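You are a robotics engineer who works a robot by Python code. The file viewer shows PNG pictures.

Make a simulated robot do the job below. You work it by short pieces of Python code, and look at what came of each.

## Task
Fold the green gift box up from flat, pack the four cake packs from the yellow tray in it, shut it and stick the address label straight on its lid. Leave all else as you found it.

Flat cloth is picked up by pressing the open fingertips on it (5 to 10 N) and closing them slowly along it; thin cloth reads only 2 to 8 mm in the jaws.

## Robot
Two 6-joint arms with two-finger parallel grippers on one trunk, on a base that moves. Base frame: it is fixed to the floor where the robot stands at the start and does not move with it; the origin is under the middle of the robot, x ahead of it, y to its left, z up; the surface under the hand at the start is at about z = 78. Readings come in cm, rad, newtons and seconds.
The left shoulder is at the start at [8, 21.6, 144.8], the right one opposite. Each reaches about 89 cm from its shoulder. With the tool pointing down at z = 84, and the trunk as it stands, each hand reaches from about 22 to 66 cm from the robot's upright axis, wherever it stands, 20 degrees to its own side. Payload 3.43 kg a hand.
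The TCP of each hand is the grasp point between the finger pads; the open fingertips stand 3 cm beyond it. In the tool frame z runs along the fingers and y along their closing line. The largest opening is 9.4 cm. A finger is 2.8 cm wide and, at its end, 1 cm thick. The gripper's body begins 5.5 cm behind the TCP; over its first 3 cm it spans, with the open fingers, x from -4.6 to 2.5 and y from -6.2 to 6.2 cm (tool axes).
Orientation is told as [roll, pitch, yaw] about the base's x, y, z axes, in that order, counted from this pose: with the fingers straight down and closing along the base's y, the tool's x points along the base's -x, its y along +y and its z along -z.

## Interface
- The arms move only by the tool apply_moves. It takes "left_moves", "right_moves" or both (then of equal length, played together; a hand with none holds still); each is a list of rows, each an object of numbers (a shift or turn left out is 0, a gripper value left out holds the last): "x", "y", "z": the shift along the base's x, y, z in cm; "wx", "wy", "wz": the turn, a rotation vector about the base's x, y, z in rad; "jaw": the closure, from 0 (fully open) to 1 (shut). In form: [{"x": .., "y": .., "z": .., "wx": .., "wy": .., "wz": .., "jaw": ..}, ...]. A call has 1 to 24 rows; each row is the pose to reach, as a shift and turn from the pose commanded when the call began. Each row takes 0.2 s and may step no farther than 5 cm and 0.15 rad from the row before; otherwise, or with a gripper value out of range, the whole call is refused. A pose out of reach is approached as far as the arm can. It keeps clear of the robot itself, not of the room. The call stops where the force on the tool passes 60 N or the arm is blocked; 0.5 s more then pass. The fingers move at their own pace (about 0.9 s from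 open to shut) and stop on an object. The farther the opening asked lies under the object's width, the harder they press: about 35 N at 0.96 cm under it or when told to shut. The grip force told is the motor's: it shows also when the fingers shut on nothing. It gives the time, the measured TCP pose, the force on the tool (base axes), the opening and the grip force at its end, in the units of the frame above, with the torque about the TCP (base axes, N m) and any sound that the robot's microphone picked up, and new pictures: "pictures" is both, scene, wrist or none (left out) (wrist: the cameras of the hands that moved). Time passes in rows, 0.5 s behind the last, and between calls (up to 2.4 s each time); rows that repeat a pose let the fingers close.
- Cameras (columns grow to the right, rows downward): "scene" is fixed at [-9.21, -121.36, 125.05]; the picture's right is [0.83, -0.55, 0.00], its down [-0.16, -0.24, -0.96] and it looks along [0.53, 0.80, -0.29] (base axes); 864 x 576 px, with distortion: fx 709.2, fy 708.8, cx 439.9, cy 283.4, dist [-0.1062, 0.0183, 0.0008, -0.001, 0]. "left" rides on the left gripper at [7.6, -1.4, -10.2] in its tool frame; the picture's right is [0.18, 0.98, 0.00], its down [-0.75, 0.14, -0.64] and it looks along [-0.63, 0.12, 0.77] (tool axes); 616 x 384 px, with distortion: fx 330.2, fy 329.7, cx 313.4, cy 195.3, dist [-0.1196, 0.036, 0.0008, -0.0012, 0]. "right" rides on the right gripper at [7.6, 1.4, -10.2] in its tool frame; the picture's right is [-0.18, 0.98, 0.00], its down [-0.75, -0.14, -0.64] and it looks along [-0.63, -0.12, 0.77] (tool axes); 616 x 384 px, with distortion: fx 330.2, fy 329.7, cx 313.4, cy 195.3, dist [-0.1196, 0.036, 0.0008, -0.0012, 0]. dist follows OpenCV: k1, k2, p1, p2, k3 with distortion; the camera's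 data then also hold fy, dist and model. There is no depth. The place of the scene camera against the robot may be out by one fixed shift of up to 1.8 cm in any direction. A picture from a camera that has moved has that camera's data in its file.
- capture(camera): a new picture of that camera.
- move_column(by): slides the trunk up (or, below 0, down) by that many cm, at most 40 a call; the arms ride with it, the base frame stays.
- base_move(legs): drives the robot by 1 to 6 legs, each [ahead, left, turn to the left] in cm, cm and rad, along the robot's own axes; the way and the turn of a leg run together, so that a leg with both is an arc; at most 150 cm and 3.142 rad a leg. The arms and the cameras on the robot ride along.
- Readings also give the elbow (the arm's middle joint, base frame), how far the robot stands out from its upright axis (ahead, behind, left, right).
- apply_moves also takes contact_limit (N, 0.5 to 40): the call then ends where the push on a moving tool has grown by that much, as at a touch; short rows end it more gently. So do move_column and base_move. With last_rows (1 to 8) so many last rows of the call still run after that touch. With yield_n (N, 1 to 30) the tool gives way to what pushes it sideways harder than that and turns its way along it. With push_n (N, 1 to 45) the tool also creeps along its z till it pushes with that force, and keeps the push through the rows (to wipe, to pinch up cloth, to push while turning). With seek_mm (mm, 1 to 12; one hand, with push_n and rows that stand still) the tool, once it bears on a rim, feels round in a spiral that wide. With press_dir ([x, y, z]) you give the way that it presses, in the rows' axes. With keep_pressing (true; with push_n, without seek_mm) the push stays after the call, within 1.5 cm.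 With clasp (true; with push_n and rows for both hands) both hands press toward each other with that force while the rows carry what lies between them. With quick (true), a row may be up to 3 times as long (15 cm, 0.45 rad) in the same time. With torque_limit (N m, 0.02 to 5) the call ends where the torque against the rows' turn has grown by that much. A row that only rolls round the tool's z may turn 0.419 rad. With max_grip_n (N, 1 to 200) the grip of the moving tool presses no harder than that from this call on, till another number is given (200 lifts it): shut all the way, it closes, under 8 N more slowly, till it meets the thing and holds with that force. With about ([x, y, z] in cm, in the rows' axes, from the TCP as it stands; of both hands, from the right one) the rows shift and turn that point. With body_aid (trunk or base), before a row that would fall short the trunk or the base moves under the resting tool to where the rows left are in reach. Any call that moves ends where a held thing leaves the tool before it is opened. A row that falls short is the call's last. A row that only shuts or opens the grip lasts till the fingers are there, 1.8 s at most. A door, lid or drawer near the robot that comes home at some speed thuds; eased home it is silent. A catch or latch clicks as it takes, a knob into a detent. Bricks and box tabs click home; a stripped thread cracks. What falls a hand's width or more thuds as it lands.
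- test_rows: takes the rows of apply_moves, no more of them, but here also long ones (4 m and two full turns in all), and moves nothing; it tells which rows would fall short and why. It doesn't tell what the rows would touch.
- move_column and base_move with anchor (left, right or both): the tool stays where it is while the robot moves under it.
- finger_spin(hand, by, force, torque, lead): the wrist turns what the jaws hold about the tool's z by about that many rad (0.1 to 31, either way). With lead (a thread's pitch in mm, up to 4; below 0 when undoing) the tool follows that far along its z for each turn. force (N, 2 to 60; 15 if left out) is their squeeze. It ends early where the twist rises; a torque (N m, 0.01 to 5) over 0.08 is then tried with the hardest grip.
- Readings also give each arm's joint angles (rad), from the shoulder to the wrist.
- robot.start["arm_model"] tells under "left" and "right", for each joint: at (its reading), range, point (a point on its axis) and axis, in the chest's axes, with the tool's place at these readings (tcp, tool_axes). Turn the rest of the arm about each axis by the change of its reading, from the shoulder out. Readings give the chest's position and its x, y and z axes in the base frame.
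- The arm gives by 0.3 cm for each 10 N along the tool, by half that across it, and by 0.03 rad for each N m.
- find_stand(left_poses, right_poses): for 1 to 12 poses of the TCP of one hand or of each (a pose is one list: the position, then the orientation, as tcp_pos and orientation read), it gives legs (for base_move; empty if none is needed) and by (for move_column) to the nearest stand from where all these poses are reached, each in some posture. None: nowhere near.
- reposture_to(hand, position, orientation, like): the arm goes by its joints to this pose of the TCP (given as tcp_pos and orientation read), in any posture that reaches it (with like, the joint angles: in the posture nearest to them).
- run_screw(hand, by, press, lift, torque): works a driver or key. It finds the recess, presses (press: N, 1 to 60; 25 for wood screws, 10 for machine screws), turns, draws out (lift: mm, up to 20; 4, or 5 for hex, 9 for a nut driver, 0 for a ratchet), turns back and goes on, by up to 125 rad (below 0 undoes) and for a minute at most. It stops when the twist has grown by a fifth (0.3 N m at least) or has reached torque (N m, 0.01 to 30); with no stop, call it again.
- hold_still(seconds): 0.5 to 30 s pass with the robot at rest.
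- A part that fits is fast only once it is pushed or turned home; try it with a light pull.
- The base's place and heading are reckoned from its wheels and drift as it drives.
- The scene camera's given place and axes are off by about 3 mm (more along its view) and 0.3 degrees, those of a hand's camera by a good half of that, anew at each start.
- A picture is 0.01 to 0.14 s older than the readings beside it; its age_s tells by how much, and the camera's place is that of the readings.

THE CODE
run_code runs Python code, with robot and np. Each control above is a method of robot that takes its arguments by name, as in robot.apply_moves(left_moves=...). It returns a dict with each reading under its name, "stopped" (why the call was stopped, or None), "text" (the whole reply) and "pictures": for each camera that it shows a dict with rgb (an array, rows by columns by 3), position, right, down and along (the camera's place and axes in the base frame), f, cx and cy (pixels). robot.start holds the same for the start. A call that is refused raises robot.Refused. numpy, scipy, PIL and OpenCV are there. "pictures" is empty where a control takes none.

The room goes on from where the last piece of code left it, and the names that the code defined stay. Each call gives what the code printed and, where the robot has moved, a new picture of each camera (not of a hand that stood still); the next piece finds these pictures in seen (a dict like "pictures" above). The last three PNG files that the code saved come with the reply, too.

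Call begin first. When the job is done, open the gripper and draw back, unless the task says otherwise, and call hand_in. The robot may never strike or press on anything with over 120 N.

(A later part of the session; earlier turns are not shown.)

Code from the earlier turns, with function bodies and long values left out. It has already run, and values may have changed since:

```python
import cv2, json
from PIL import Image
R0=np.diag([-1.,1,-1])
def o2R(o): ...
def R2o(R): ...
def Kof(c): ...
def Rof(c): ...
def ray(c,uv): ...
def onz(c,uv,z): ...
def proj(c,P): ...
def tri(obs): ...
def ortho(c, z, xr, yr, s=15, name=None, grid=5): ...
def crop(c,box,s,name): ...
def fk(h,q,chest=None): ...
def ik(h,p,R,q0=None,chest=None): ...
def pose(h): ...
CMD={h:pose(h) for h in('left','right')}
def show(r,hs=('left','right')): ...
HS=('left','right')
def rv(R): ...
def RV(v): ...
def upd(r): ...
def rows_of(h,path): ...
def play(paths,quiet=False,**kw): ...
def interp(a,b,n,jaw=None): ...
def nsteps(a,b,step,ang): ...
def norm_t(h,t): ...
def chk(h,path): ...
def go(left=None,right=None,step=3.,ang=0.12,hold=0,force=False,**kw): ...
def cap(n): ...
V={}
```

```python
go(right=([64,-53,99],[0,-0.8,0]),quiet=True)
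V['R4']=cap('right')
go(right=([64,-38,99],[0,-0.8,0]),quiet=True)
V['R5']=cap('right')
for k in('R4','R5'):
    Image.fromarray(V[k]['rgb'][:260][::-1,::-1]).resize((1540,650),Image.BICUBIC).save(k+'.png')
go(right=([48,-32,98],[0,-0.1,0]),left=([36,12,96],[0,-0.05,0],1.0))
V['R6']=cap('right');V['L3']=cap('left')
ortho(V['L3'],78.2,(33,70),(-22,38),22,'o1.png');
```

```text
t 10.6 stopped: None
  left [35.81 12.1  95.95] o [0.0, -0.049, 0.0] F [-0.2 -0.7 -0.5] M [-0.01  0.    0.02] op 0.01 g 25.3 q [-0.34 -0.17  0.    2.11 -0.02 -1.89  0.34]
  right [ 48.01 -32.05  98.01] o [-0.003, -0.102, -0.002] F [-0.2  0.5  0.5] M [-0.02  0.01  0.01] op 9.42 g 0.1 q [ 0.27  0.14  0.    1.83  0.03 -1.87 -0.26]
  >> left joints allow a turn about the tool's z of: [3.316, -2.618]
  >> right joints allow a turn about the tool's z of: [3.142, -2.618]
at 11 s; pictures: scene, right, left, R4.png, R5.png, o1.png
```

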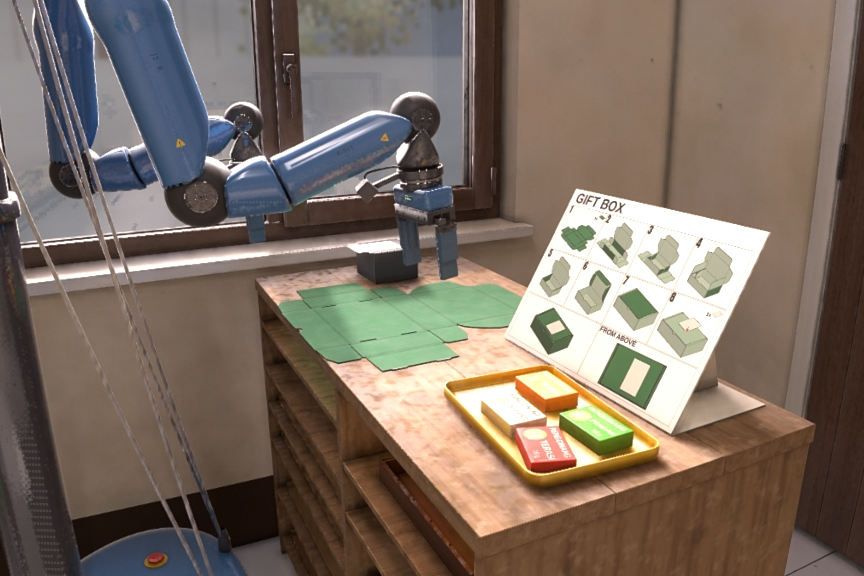

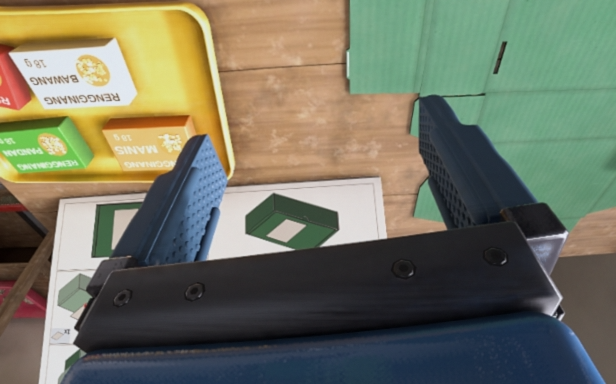

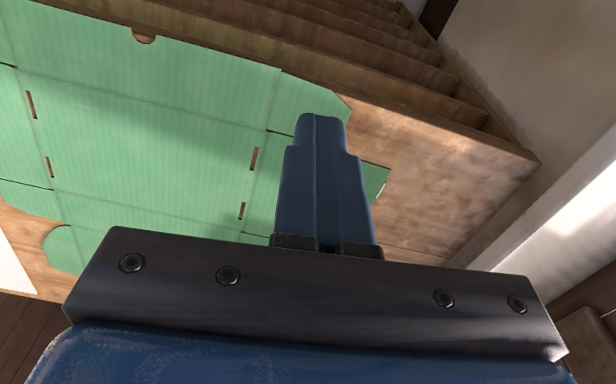

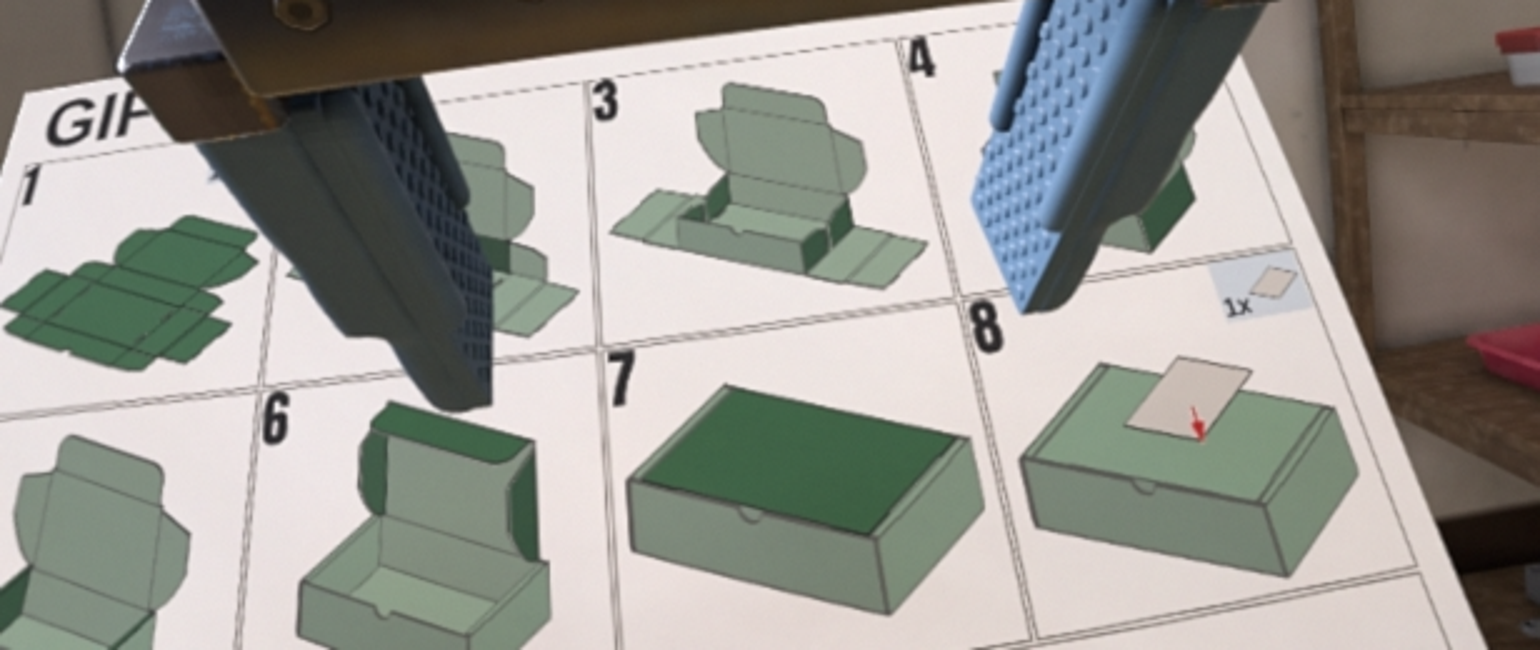

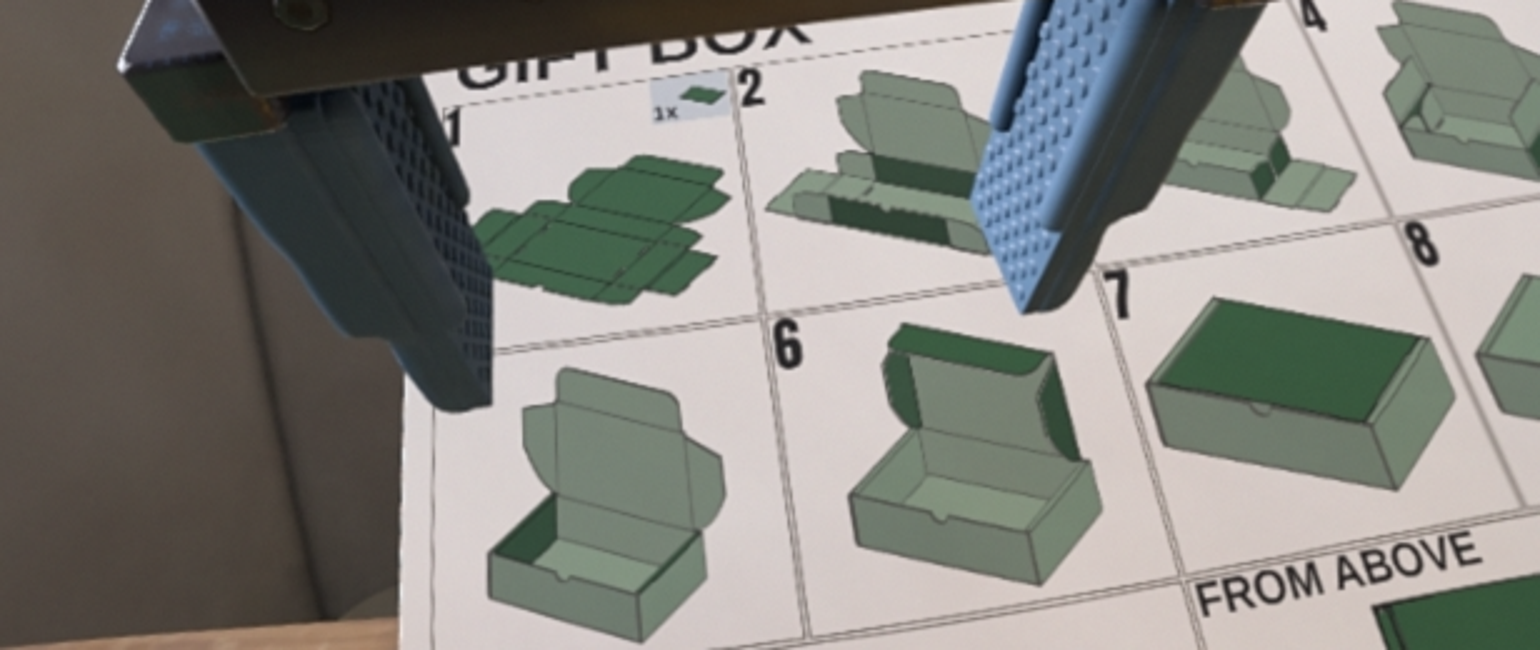

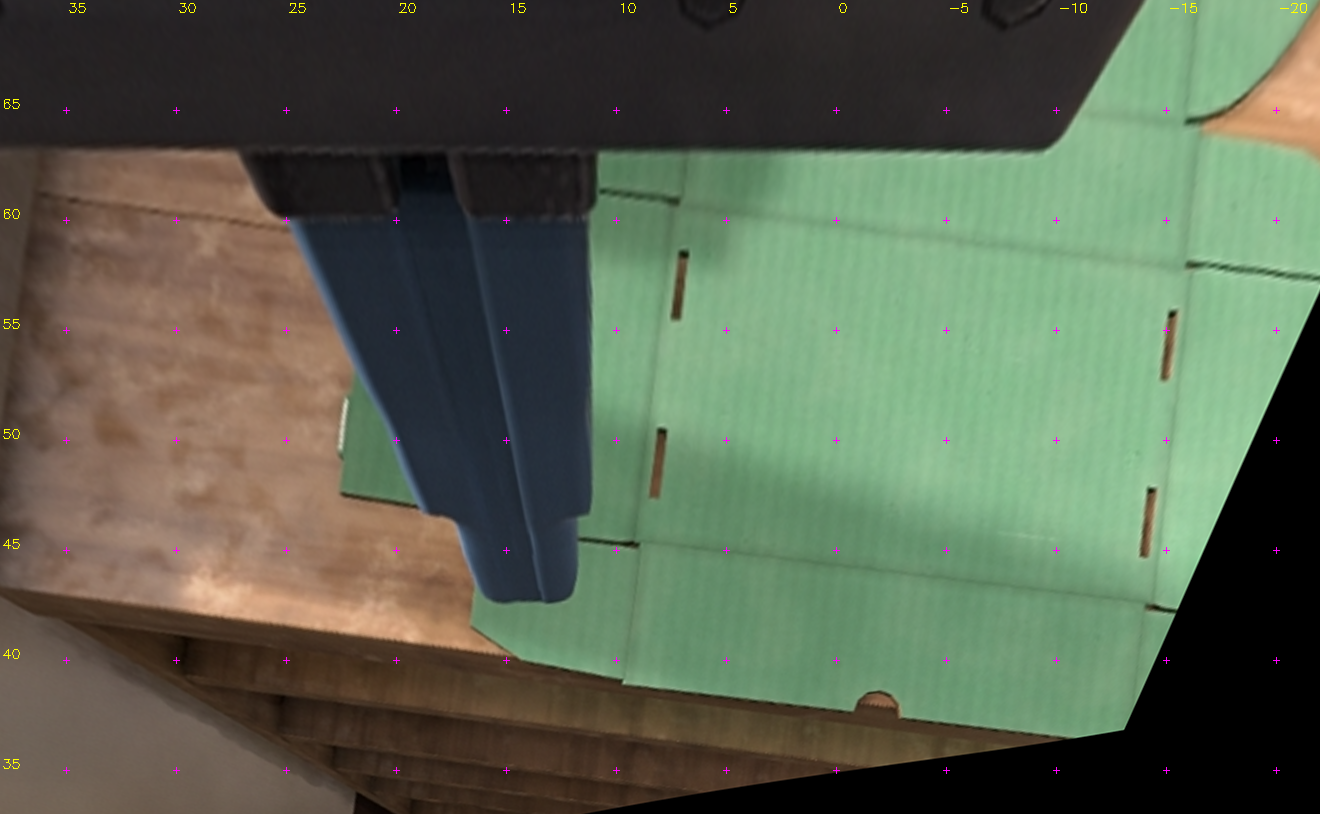

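```python
go(right=([42,-20,96],[0,-0.05,0],1.0),left=([52,16,98],[0,-0.05,0]),quiet=True)
V['R7']=cap('right');V['L4']=cap('left')
go(right=([58,-17,97],[0,-0.05,0],1.0),left=([58,6,98],[0,-0.05,0]))
V['R8']=cap('right');V['L5']=cap('left')
class BF:
    def __init__(s,x,y,yaw): s.set(x,y,yaw)
    def set(s,x,y,yaw): s.c=np.array([x,y,0.]); s.yaw=yaw; s.R=RV([0,0,yaw])
    def w(s,u,v,z): return s.c+s.R@np.array([u,v,0.])+np.array([0,0,ZT+z])
    def b(s,p):
        q=(np.array(p,float)-s.c)@s.R; q[...,2]-=ZT; return q
ZT=78.0
B=BF(51.55,-3.55,np.radians(-6.8))
def bortho(c,z,ur,vr,s=20,name=None,grid=5):
    us=np.arange(ur[1],ur[0],-1/s); vs=np.arange(vr[1],vr[0],-1/s)
    Y,X=np.meshgrid(vs,us)
    P=np.c_[X.ravel(),Y.ravel(),np.full(X.size,z+ZT)]@B.R.T+B.c
    uv=proj(c,P).astype(np.float32)
    im=cv2.remap(np.ascontiguousarray(c['rgb']),uv[:,0].reshape(X.shape),uv[:,1].reshape(X.shape),cv2.INTER_CUBIC)
    if grid:
        for x in np.arange(np.ceil(ur[0]/grid)*grid,ur[1],grid):
            r=int(round((ur[1]-x)*s)); cv2.putText(im,'%g'%x,(2,r-2),0,0.45,(255,255,0),1)
            for y in np.arange(np.ceil(vr[0]/grid)*grid,vr[1],grid):
                cc=int(round((vr[1]-y)*s)); cv2.drawMarker(im,(cc,r),(255,0,255),cv2.MARKER_CROSS,7,1)
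        for y in np.arange(np.ceil(vr[0]/grid)*grid,vr[1],grid):
            cc=int(round((vr[1]-y)*s)); cv2.putText(im,'%g'%y,(cc+2,12),0,0.45,(255,255,0),1)
    if name: Image.fromarray(im).save(name)
    return im
bortho(V['R7'],0.2,(-15,20),(-30,20),25,'o1.png');
bortho(V['R8'],0.2,(5,40),(-25,25),25,'o2.png');
bortho(V['L5'],0.2,(5,40),(-15,35),25,'o3.png');
```

```text
t 14.2 stopped: None
  left [57.99  5.91 97.99] o [0.004, -0.051, -0.001] F [-0.9  0.1 -0.5] M [-0.03 -0.02 -0.02] op 0.01 g 25.2 q [-0.31  0.47  0.    1.35 -0.02 -1.77  0.31]
  right [ 58.16 -17.15  97.17] o [-0.003, -0.052, -0.005] F [ 0.4  0.6 -0.7] M [ 0.    0.06 -0.01] op 0.0 g 27.7 q [-0.09  0.4   0.    1.43 -0.01 -1.78  0.1 ]
  >> left joints allow a turn about the tool's z of: [3.316, -2.618]
  >> right joints allow a turn about the tool's z of: [2.793, -2.967]
at 14 s; pictures: scene, right, left, o1.png, o2.png, o3.png
```

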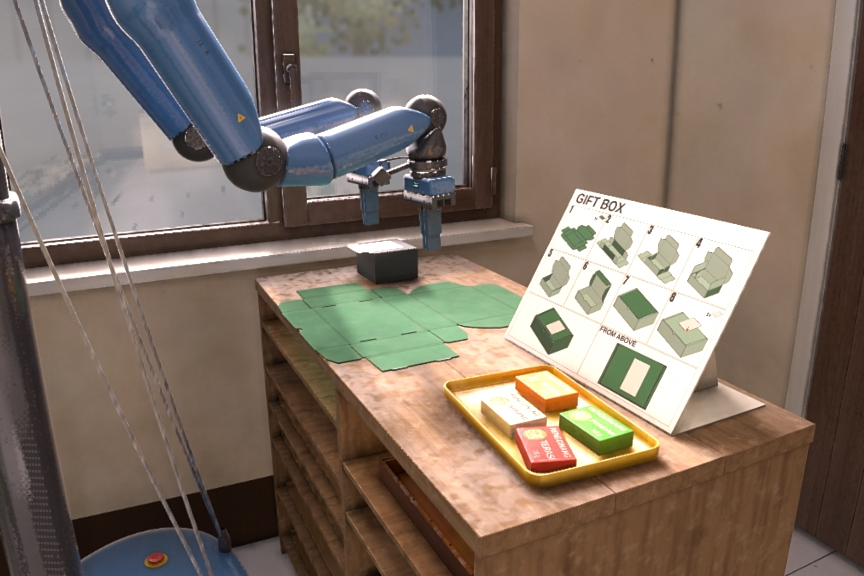

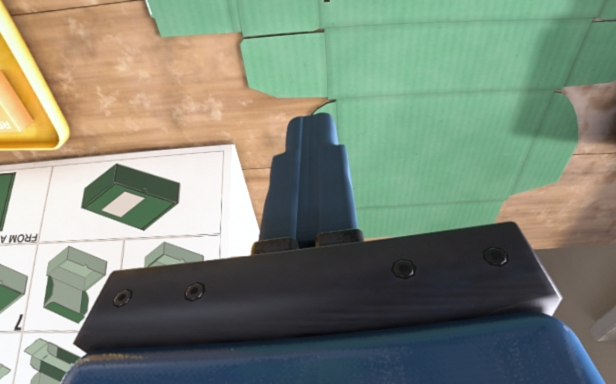

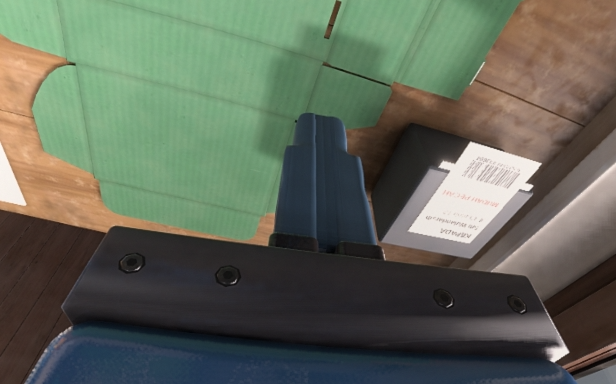

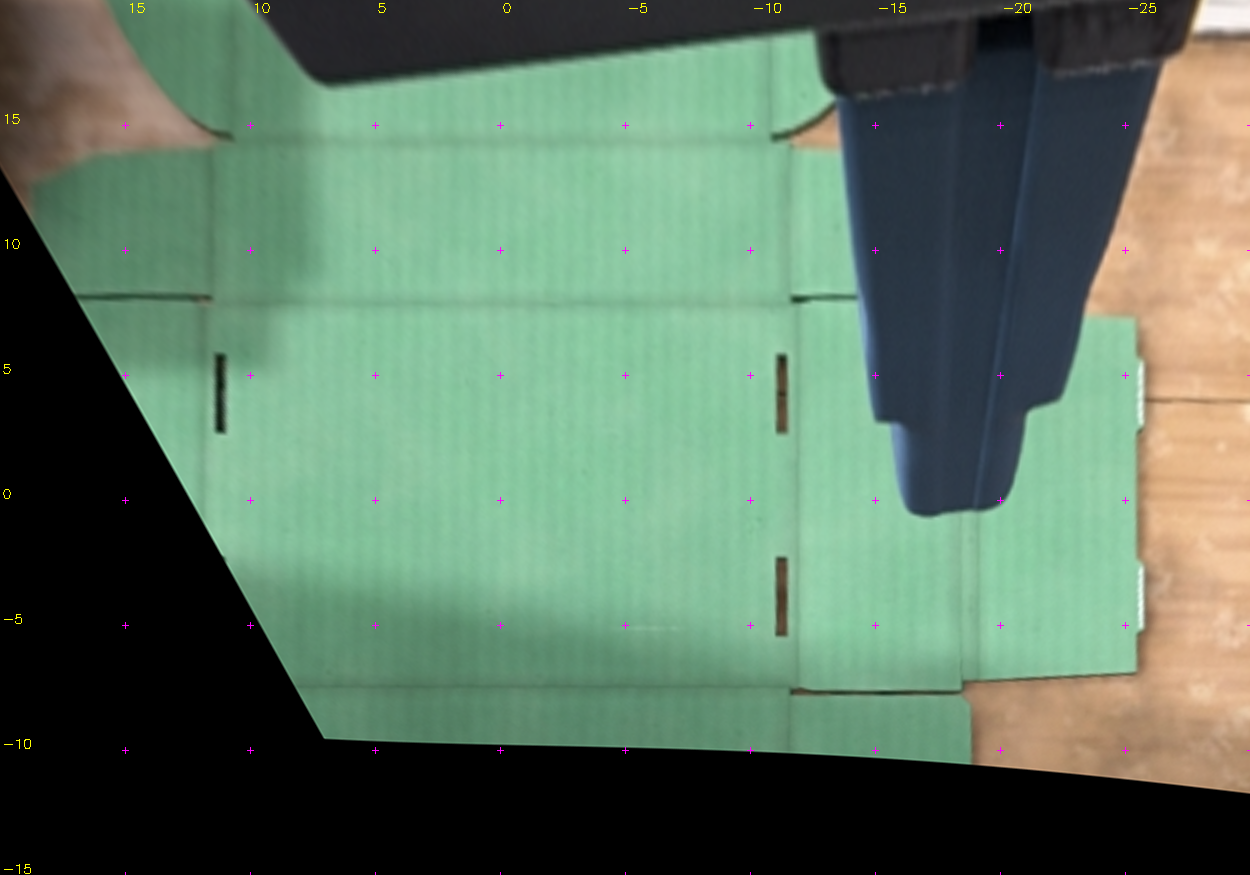

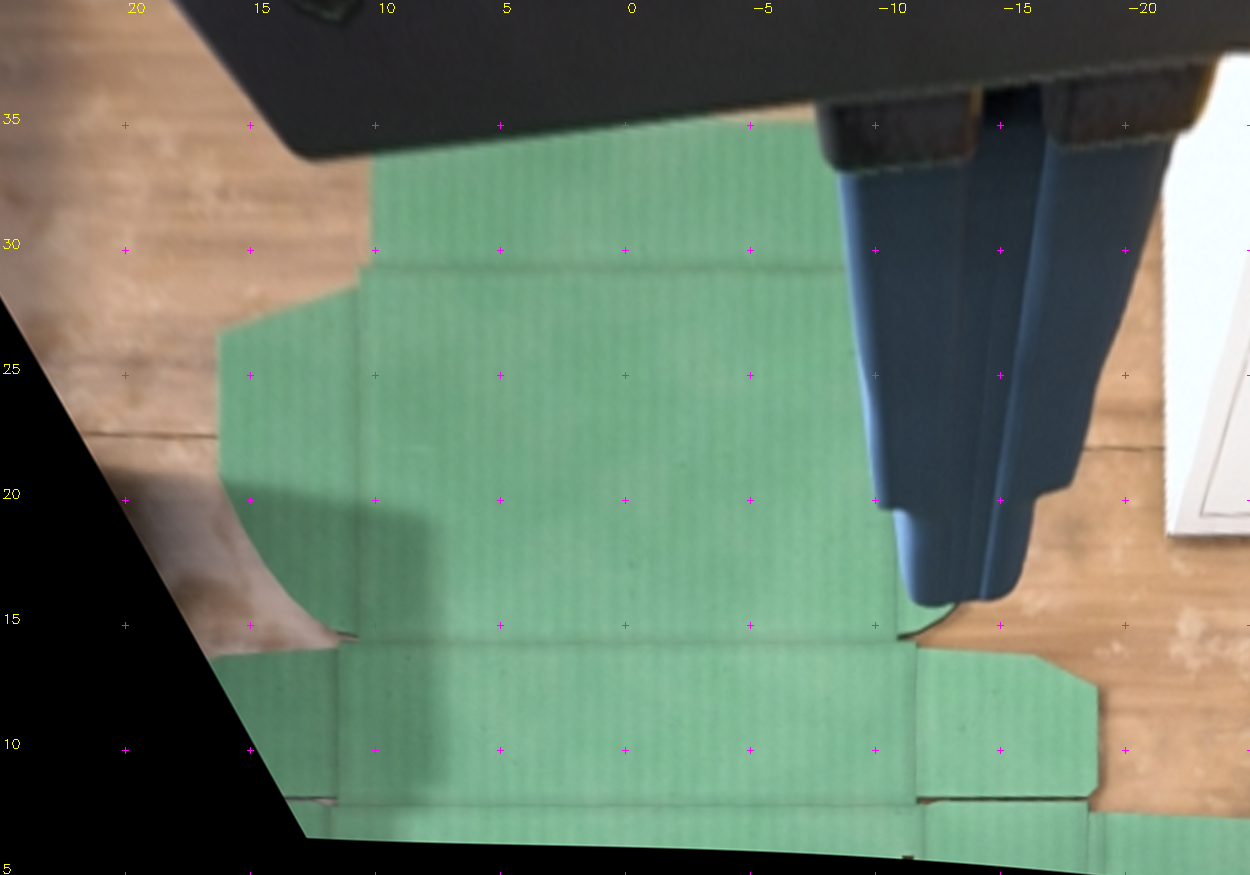

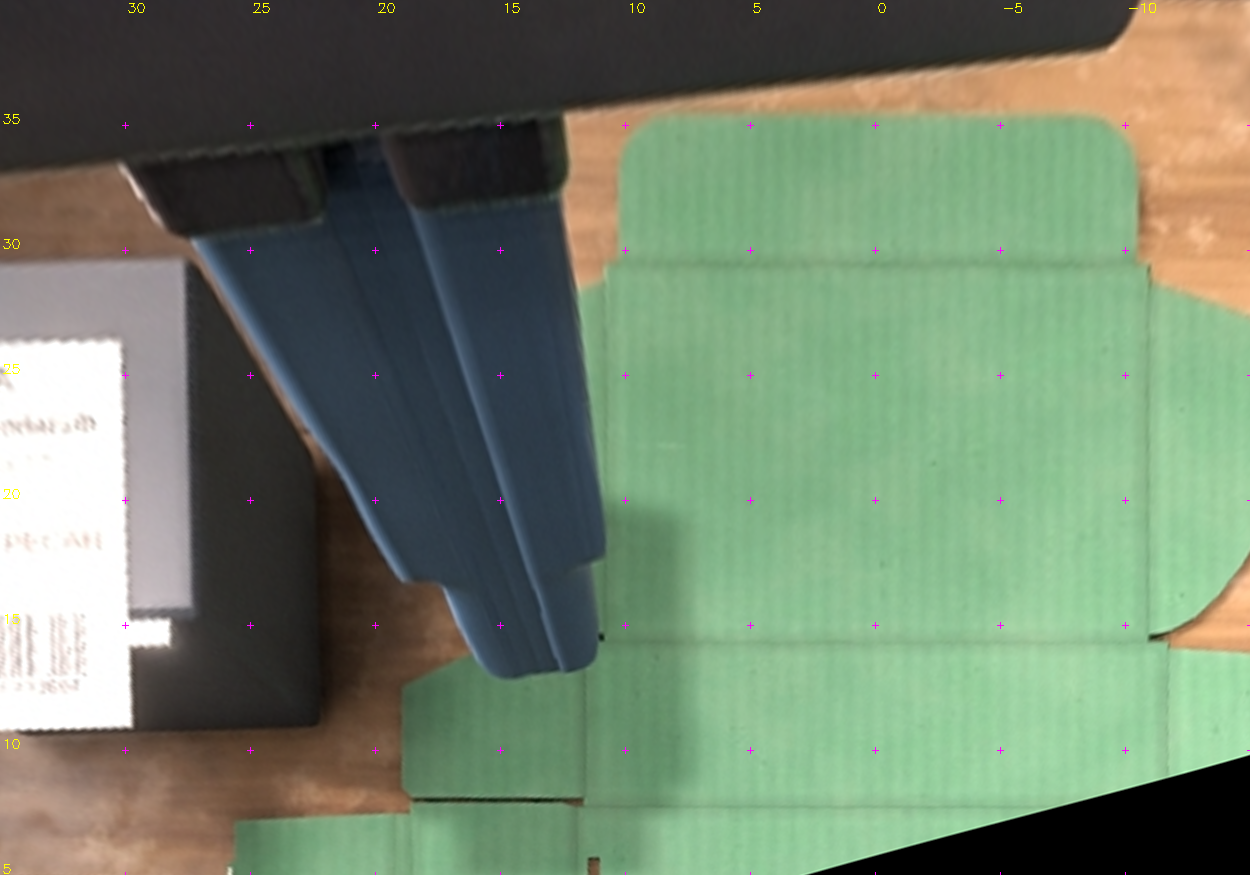

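```python
B.set(*(B.w(0.15,0,0)[:2]),B.yaw)
def TR(yaw=0,pitch=0,spin=0,roll=0):
    # tool: spin about own vertical, roll, pitch (neg = fingers forward), then yaw; all in box frame
    return B.R@RV([0,0,yaw])@RV([0,pitch,0])@RV([roll,0,0])@RV([0,0,spin])@R0
def tip(p,R,off=(0,0,3)): return np.array(p)-R@np.array(off,float)
def tipb(h,off=(0,0,3)):
    p,R=pose(h); return B.b(p+R@np.array(off,float))
R=TR()
go(left=(tip(B.w(0,9,2),R),R),right=(tip(B.w(0,-9,2),R),R))
for h in HS:
    r=go(**{h:(CMD[h][0]+[0,0,-2.6],)},step=0.15,contact_limit=2.5)
    print(tipb(h))
```

```text
t 15.9 stopped: None
  left [52.68  5.02 83.11] o [-0.002, -0.003, -0.117] F [1.1 0.6 0.1] M [-0.01  0.03  0.  ] op 0.01 g 25.3 q [-0.35  0.38  0.    1.03  0.   -1.41  0.23]
  right [ 50.43 -12.56  83.07] o [0.0, -0.003, -0.117] F [ 0.6 -0.5 -0.4] M [-0.02  0.01  0.01] op 0.0 g 27.5 q [-0.21  0.24  0.    1.23 -0.   -1.47  0.33]
  >> left joints allow a turn about the tool's z of: [3.142, -2.618]
  >> right joints allow a turn about the tool's z of: [2.618, -3.316]
t 19.3 stopped: stopped in row 15 (left hand): the force on the tool changed by as much as was asked; the commanded pose now lies on the row's line, as far along as the tool got
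  left [52.72  5.29 81.34] o [-0.002, -0.001, -0.117] F [ 0.1 -0.4  0.6] M [-0.03  0.    0.03] op 0.01 g 25.3 q [-0.35  0.4   0.    0.93  0.   -1.33  0.23]
  >> left joints allow a turn about the tool's z of: [3.142, -2.793]
  >> stopped in row 15 (left hand): the force on the tool changed by as much as was asked; the commanded pose now lies on the row's line, as far along as the tool got
[-0.03  8.91  0.34]
t 22.7 stopped: stopped in row 14 (right hand): the force on the tool changed by as much as was asked; the commanded pose now lies on the row's line, as far along as the tool got
  right [ 50.56 -12.42  81.35] o [0.0, -0.003, -0.117] F [ 0.4 -0.3  0.8] M [ 0.01 -0.01  0.05] op 0.0 g 27.7 q [-0.21  0.26  0.    1.15 -0.   -1.41  0.33]
  >> right joints allow a turn about the tool's z of: [2.618, -3.316]
  >> stopped in row 14 (right hand): the force on the tool changed by as much as was asked; the commanded pose now lies on the row's line, as far along as the tool got
[-0.07 -8.92  0.35]
at 23 s; pictures: scene, right, left
```

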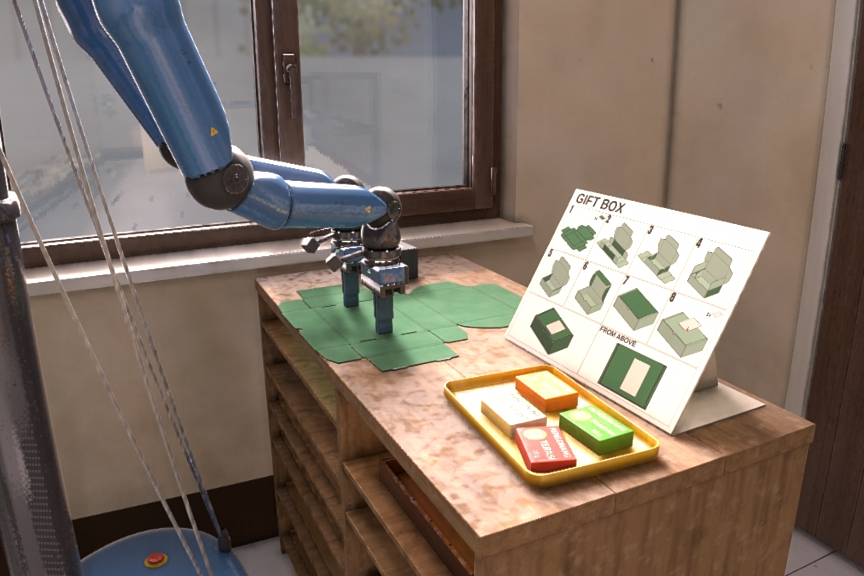

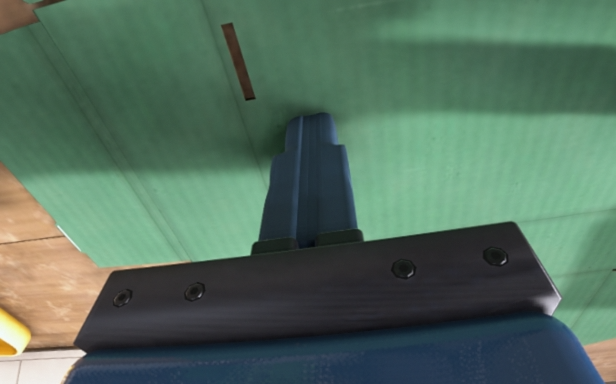

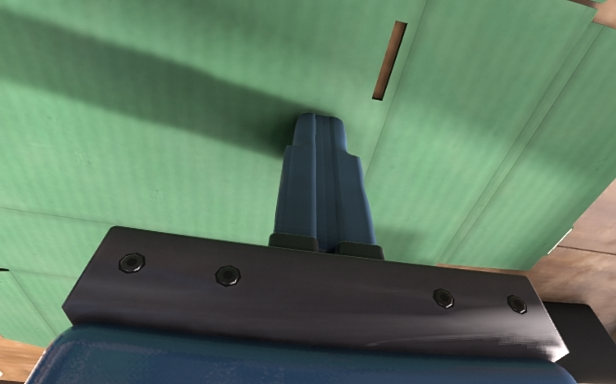

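```python
def rel(h,du=0,dv=0,dz=0): return CMD[h][0]+B.R@np.array([du,dv,dz],float)
r=go(left=(rel('left',dz=-0.2),),right=(rel('right',dz=-0.2),),hold=3)
r=go(left=(rel('left',du=-2),),right=(rel('right',du=-2),),step=0.4,hold=2)
print(tipb('left'),tipb('right'))
```

```text
t 23.5 stopped: None
  left [52.64  5.23 81.42] o [-0.002, -0.001, -0.117] F [-1.3 -0.7  2.7] M [0.01 0.01 0.02] op 0.01 g 25.2 q [-0.35  0.4   0.    0.93  0.   -1.33  0.23]
  right [ 50.53 -12.4   81.33] o [0.001, -0.005, -0.117] F [2.  0.  2.2] M [-0.03  0.    0.01] op 0.0 g 27.8 q [-0.21  0.25  0.    1.16 -0.   -1.4   0.33]
  >> left joints allow a turn about the tool's z of: [3.142, -2.793]
  >> right joints allow a turn about the tool's z of: [2.618, -3.316]
t 25.0 stopped: None
  left [50.84  5.45 81.34] o [-0.002, -0.005, -0.117] F [3.3 0.7 6. ] M [ 0.02 -0.01 -0.04] op 0.01 g 24.9 q [-0.36  0.33  0.    1.04  0.   -1.37  0.24]
  right [ 48.51 -12.25  81.35] o [0.0, -0.003, -0.117] F [ 1.9 -0.9  4.7] M [0.01 0.05 0.01] op 0.0 g 27.7 q [-0.23  0.19  0.    1.24 -0.   -1.43  0.34]
  >> left joints allow a turn about the tool's z of: [3.142, -2.618]
  >> right joints allow a turn about the tool's z of: [2.618, -3.316]
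[-1.91  8.85  0.34] [-2.13 -9.    0.35]
at 25 s; pictures: scene, right, left
```

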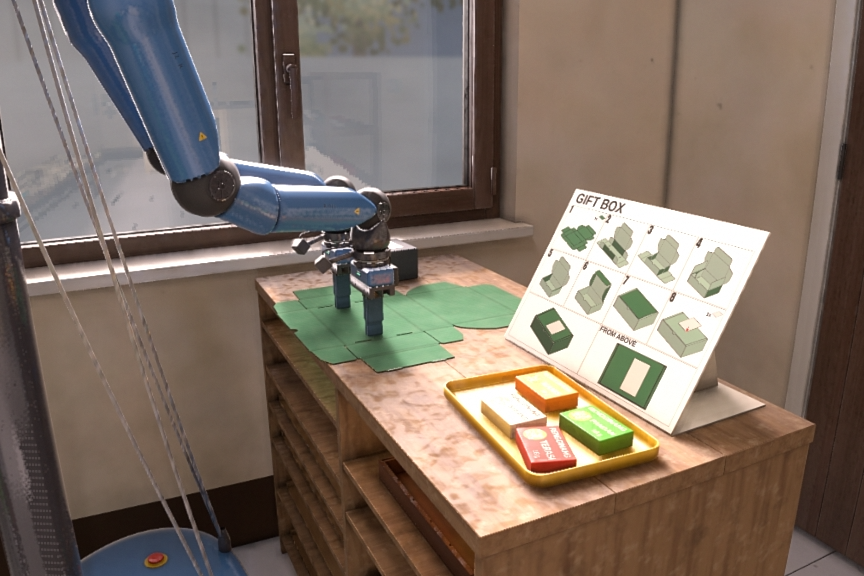

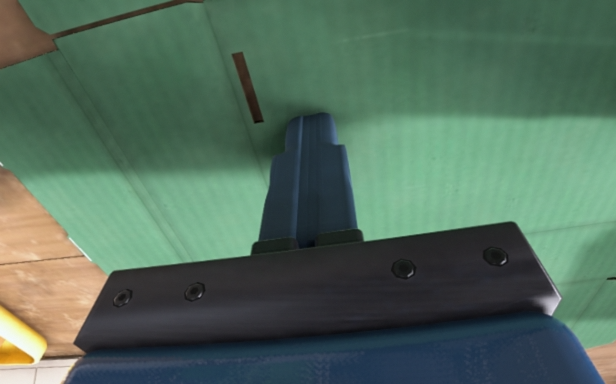

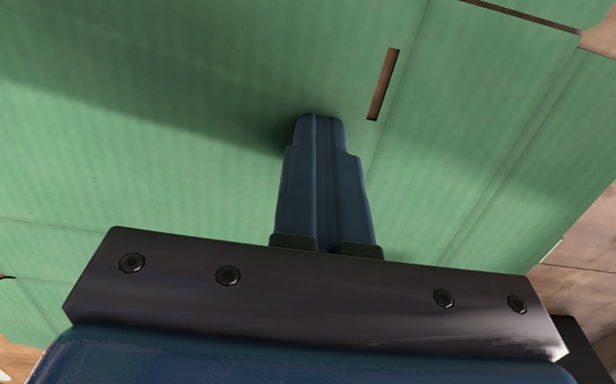

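```python
def slots(c,z=0.3):
    im=c['rgb'].astype(int)
    m=((im[...,0]>im[...,1]-8)&(im[...,2]<im[...,0]+5)).astype(np.uint8)
    n,lab,st,ce=cv2.connectedComponentsWithStats(m)
    out=[]
    for i in range(1,n):
        if 25<st[i,4]<1500:
            ys,xs=np.nonzero(lab==i)
            P=B.b(onz(c,np.c_[xs,ys],ZT+z))
            e=P.max(0)-P.min(0)
            if 2.3<e[0]<3.8 and e[1]<1.0: out.append(((P.max(0)+P.min(0))/2)[:2])
    return out
print([slots(seen[h]) for h in HS])
r=go(left=(rel('left',du=-2),),right=(rel('right',du=-2),),step=0.4,hold=2)
print(tipb('left'),tipb('right'))
print([slots(cap(h)) for h in HS])
print([slots(V[k]) for k in('L1','L2','L3','R7')])
```

```text
[[array([-5.18, 11.19])], [array([ -4.97, -11.29])]]
t 26.5 stopped: None
  left [48.84  5.7  81.28] o [-0.002, -0.005, -0.117] F [1.2 0.3 8.7] M [ 0.02 -0.04 -0.01] op 0.01 g 25.2 q [-0.37  0.27  0.    1.14  0.   -1.4   0.25]
  right [ 46.56 -12.03  81.33] o [0.0, -0.003, -0.117] F [ 1.  -1.2  2.7] M [0.   0.01 0.02] op 0.0 g 27.3 q [-0.25  0.14  0.    1.31 -0.   -1.45  0.36]
  >> left joints allow a turn about the tool's z of: [3.142, -2.618]
  >> right joints allow a turn about the tool's z of: [2.618, -3.316]
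[-3.92  8.86  0.28] [-4.09 -9.01  0.33]
[[array([-5.98, 11.28])], [array([ -5.86, -11.37])]]
[[array([ -4.29, -11.25]), array([-4.28, 11.18]), array([  3.78, -11.24]), array([ 3.83, 11.16])], [array([-4.44, 11.25]), array([ 3.71, 11.22])], [array([ -4.26, -11.12]), array([-4.21, 11.25]), array([  3.83, -11.11]), array([ 3.93, 11.26])], [array([ -4.06, -11.29]), array([  3.99, -11.3 ])]]
at 27 s; pictures: scene, right, left
```

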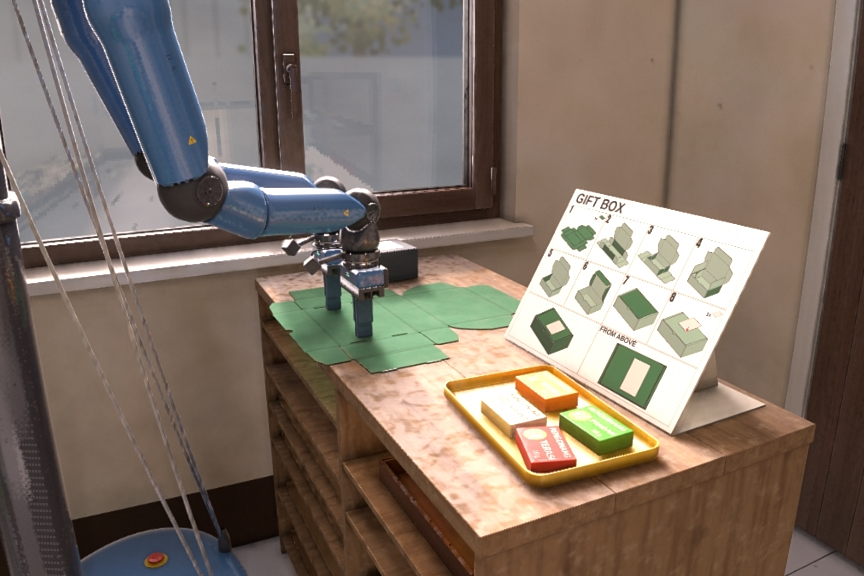

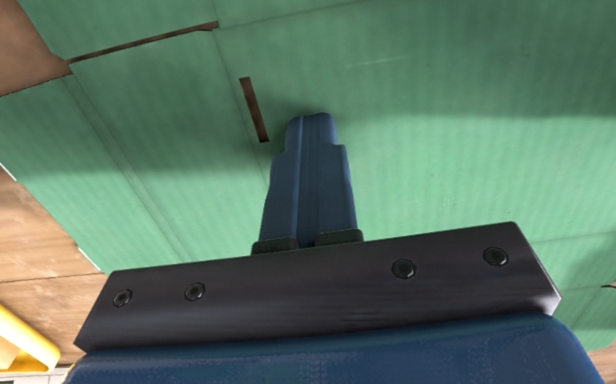

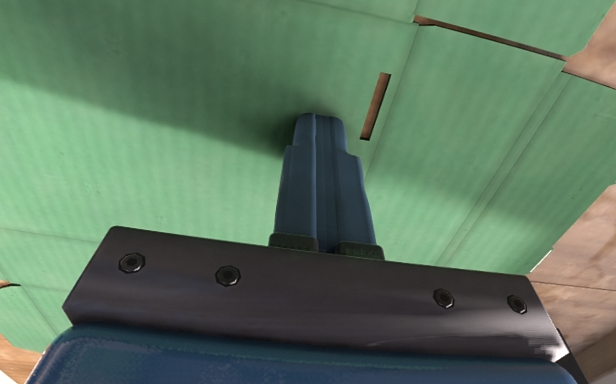

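```python
B0=BF(B.c[0],B.c[1],B.yaw)
r=go(left=(rel('left',du=-3,dz=0.03),),right=(rel('right',du=-3,dz=-0.05),),step=0.2,hold=2)
print([slots(cap(h)) for h in HS])
r=go(left=(rel('left',du=-2.5),),right=(rel('right',du=-2.5),),step=0.8,hold=2)
print(tipb('left'),tipb('right'))
print([slots(cap(h)) for h in HS])
```

```text
t 30.2 stopped: None
  left [45.6   6.13 81.22] o [-0.002, -0.003, -0.117] F [ 2.3 -0.3  4.6] M [ 0.03 -0.04 -0.02] op 0.01 g 25.1 q [-0.39  0.17  0.    1.27  0.   -1.44  0.27]
  right [ 43.64 -11.63  81.4 ] o [0.0, -0.003, -0.117] F [ 2.1 -0.6  5.3] M [-0.04  0.    0.  ] op 0.0 g 27.4 q [-0.27  0.06  0.    1.41 -0.   -1.46  0.39]
  >> left joints allow a turn about the tool's z of: [3.142, -2.618]
  >> right joints allow a turn about the tool's z of: [2.618, -3.316]
[[array([-7.62, 11.22])], [array([ -7.52, -11.3 ])]]
t 31.5 stopped: None
  left [43.29  6.45 81.39] o [0.0, -0.003, -0.117] F [1.7 0.3 4.7] M [ 0.07 -0.04 -0.02] op 0.01 g 25.3 q [-0.41  0.1   0.    1.36  0.   -1.46  0.29]
  right [ 41.15 -11.33  81.28] o [0.0, -0.003, -0.117] F [ 2.5 -0.6  7.4] M [-0.03  0.03 -0.02] op 0.0 g 27.1 q [-0.3  -0.01  0.    1.48 -0.   -1.47  0.42]
  >> left joints allow a turn about the tool's z of: [3.142, -2.618]
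  >> right joints allow a turn about the tool's z of: [2.443, -3.316]
[-9.53  8.95  0.39] [-9.55 -8.96  0.28]
[[], []]
at 32 s; pictures: scene, right, left
```

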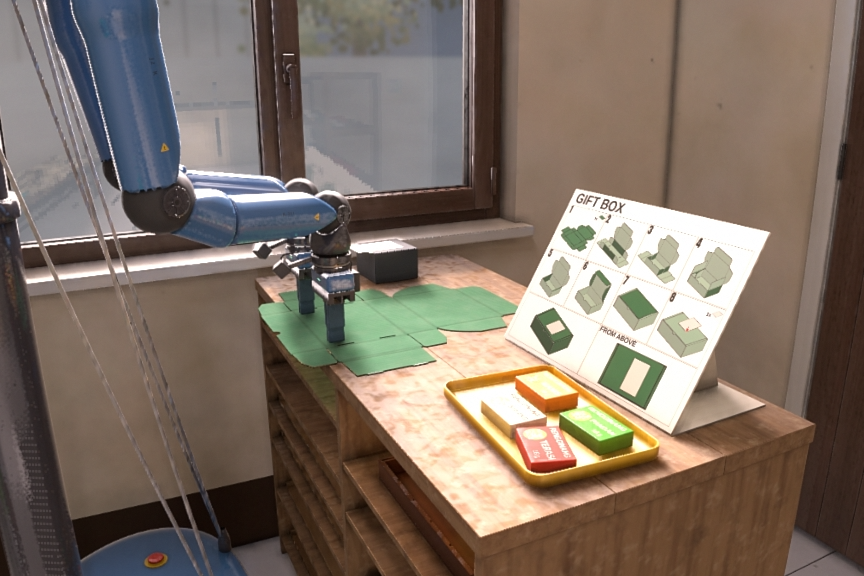

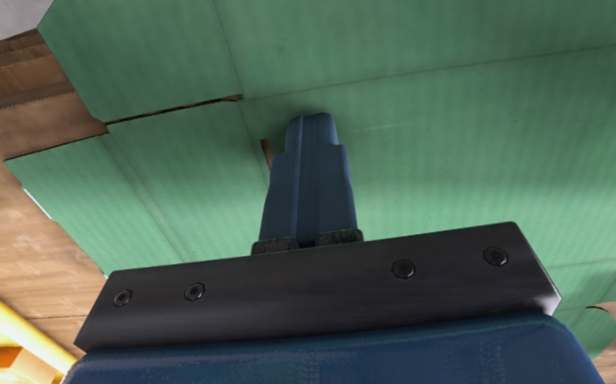

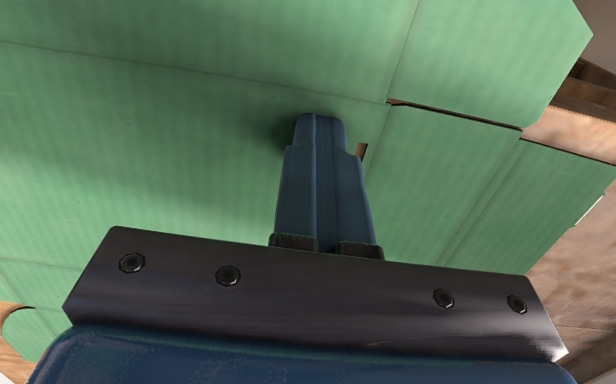

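```python
ZT=78.1
SL=np.array([[4.04,11.24],[4.04,-11.24],[-4.04,11.24],[-4.04,-11.24]])
def fitB(obs,model,apply=True):
    obs=np.array(obs,float)[:,:2];model=np.array(model,float)[:,:2]
    mo,mm=obs.mean(0),model.mean(0)
    a=np.arctan2(np.sum((model-mm)[:,0]*(obs-mo)[:,1]-(model-mm)[:,1]*(obs-mo)[:,0]),np.sum((model-mm)*(obs-mo)))
    R2=RV([0,0,a])[:2,:2]; t=mo-R2@mm
    print('shift',t,'rot deg',round(np.degrees(a),2),'res',np.abs(obs-(model@R2.T+t)).max().round(2))
    if apply: B.set(*B.w(t[0],t[1],0)[:2],B.yaw+a)
    print('B in B0',B0.b(B.w(0,0,0))[:2],round(np.degrees(B.yaw-B0.yaw),2))
def fitslots(cams,apply=True):
    o=[s for c in cams for s in slots(c,0.15)]
    print(np.array(o).round(2).tolist())
    m=[SL[np.argmin(np.linalg.norm(SL-s,axis=1))] for s in o]
    fitB(o,m,apply)
go(left=(rel('left',dz=3),),right=(rel('right',dz=3),),quiet=True)
B.set(*B0.w(-4.5,0,0)[:2],B0.yaw)
R=TR()
go(left=(tip(B.w(2,5,9),R),R,0),right=(tip(B.w(-8,-14,12),R),R),hold=3,quiet=True)
cl,cr=cap('left'),cap('right')
fitslots([cl,cr])
def press(h,F=12,maxd=3,quiet=True):
    z=CMD[h][1][:,2]
    r=go(**{h:(CMD[h][0]+[0,0,-maxd],)},step=0.2,contact_limit=2.5,quiet=True)
    assert r['stopped'],'no touch'
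    print('touch',h,tipb(h))
    r=go(**{h:(CMD[h][0]+[0,0,-F*0.033],)},hold=2,quiet=quiet)
    print('F',r[h+'_contact_force'])
R=TR()
go(left=(tip(B.w(2,5,1.2),R),R),quiet=True)
press('left',14)
```

```text
[[4.01, -11.26], [4.15, 11.35], [-3.87, -11.2], [4.17, -11.23]]
shift [0.1  0.04] rot deg -0.05 res 0.12
B in B0 [-4.4   0.04] -0.05
touch left [2.16 4.99 0.14]
F [-2.0, 0.5, 9.5]
at 37 s; pictures: scene, right, left
```

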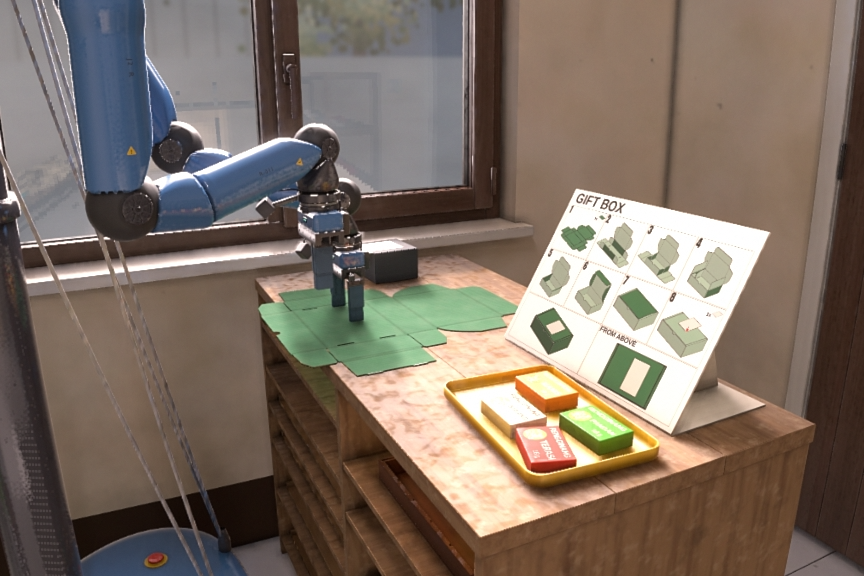

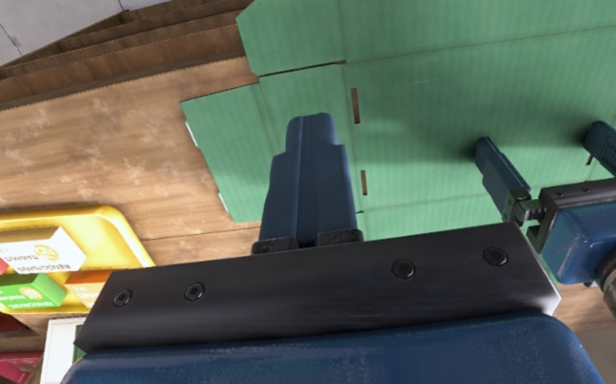

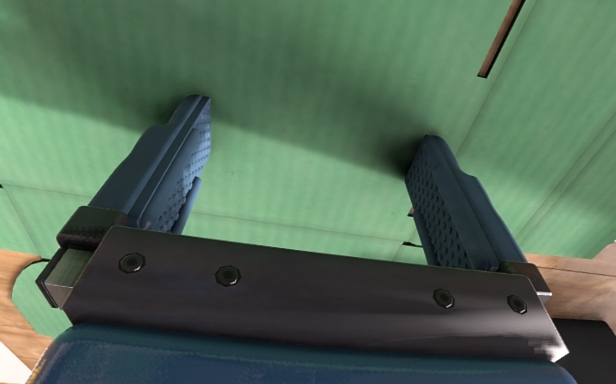

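```python
c=seen['left']; p,R=pose('left')
def tool_pt(c,h,uv,ax,val):
    p,R=pose(h); o=R.T@(np.array(c['position'])-p); d=ray(c,uv)@R
    return o+d*((val-o[ax])/d[:,ax:ax+1])
print(tool_pt(c,'left',[(209,97),(210,150),(198,180),(160,225)],1,-4.71))
print(tool_pt(c,'left',[(424,137),(406,178),(412,210),(425,250)],1,4.71))
crop(seen['left'],(60,70,560,290),3,'o1.png'); crop(seen['scene'],(240,110,420,340),5,'o2.png'); crop(seen['right'],(456,100,616,300),5,'o3.png')
def test(h,path):
    r=robot.test_rows(**{h+'_moves':rows_of(h,path)}); print(r['text'])
R=TR(pitch=-1.0); UC=(-1.4,0,3)
pth=[(tip(B.w(-17,-7,8),R,UC),R),(tip(B.w(-17,-7,-4),R,UC),R),(tip(B.w(-12.5,-7,-4),R,UC),R),(tip(B.w(-5,-7,4),R,UC),R)]
for w in pth: print(ik('right',w[0],w[1]))
test('right',pth)
```

```text
[[ 1.7  -4.71  2.29]
 [-0.96 -4.71  2.41]
 [-1.13 -4.71  0.36]
 [ 0.3  -4.71 -3.66]]
[[ 1.45  4.71  2.5 ]
 [-0.89  4.71  2.48]
 [-1.27  4.71  0.56]
 [-1.28  4.71 -1.8 ]]
(array([-1.49, -0.47,  0.  ,  1.73, -1.01, -1.44,  1.85]), np.float64(1.8673713881104217e-12))
(array([-1.49, -0.26,  0.  ,  1.14, -1.09, -1.24,  2.2 ]), np.float64(6.141418283279126e-14))
(array([-1.22, -0.25,  0.  ,  1.13, -1.23, -1.05,  2.1 ]), np.float64(1.7415569810334935e-11))
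(array([-0.84, -0.33,  0.  ,  1.5 , -1.14, -0.86,  1.62]), np.float64(4.172348067876338e-14))
right hand would fall short: row 1, 2, 3, 4 (row 1: the arm would meet the robot's body; short by 4.0 cm and 0.244 rad; another posture of the arm reaches the last pose; with body_aid the robot looks for a place from which the rows are in reach)
at 37 s; pictures: scene, o1.png, o2.png, o3.png
```

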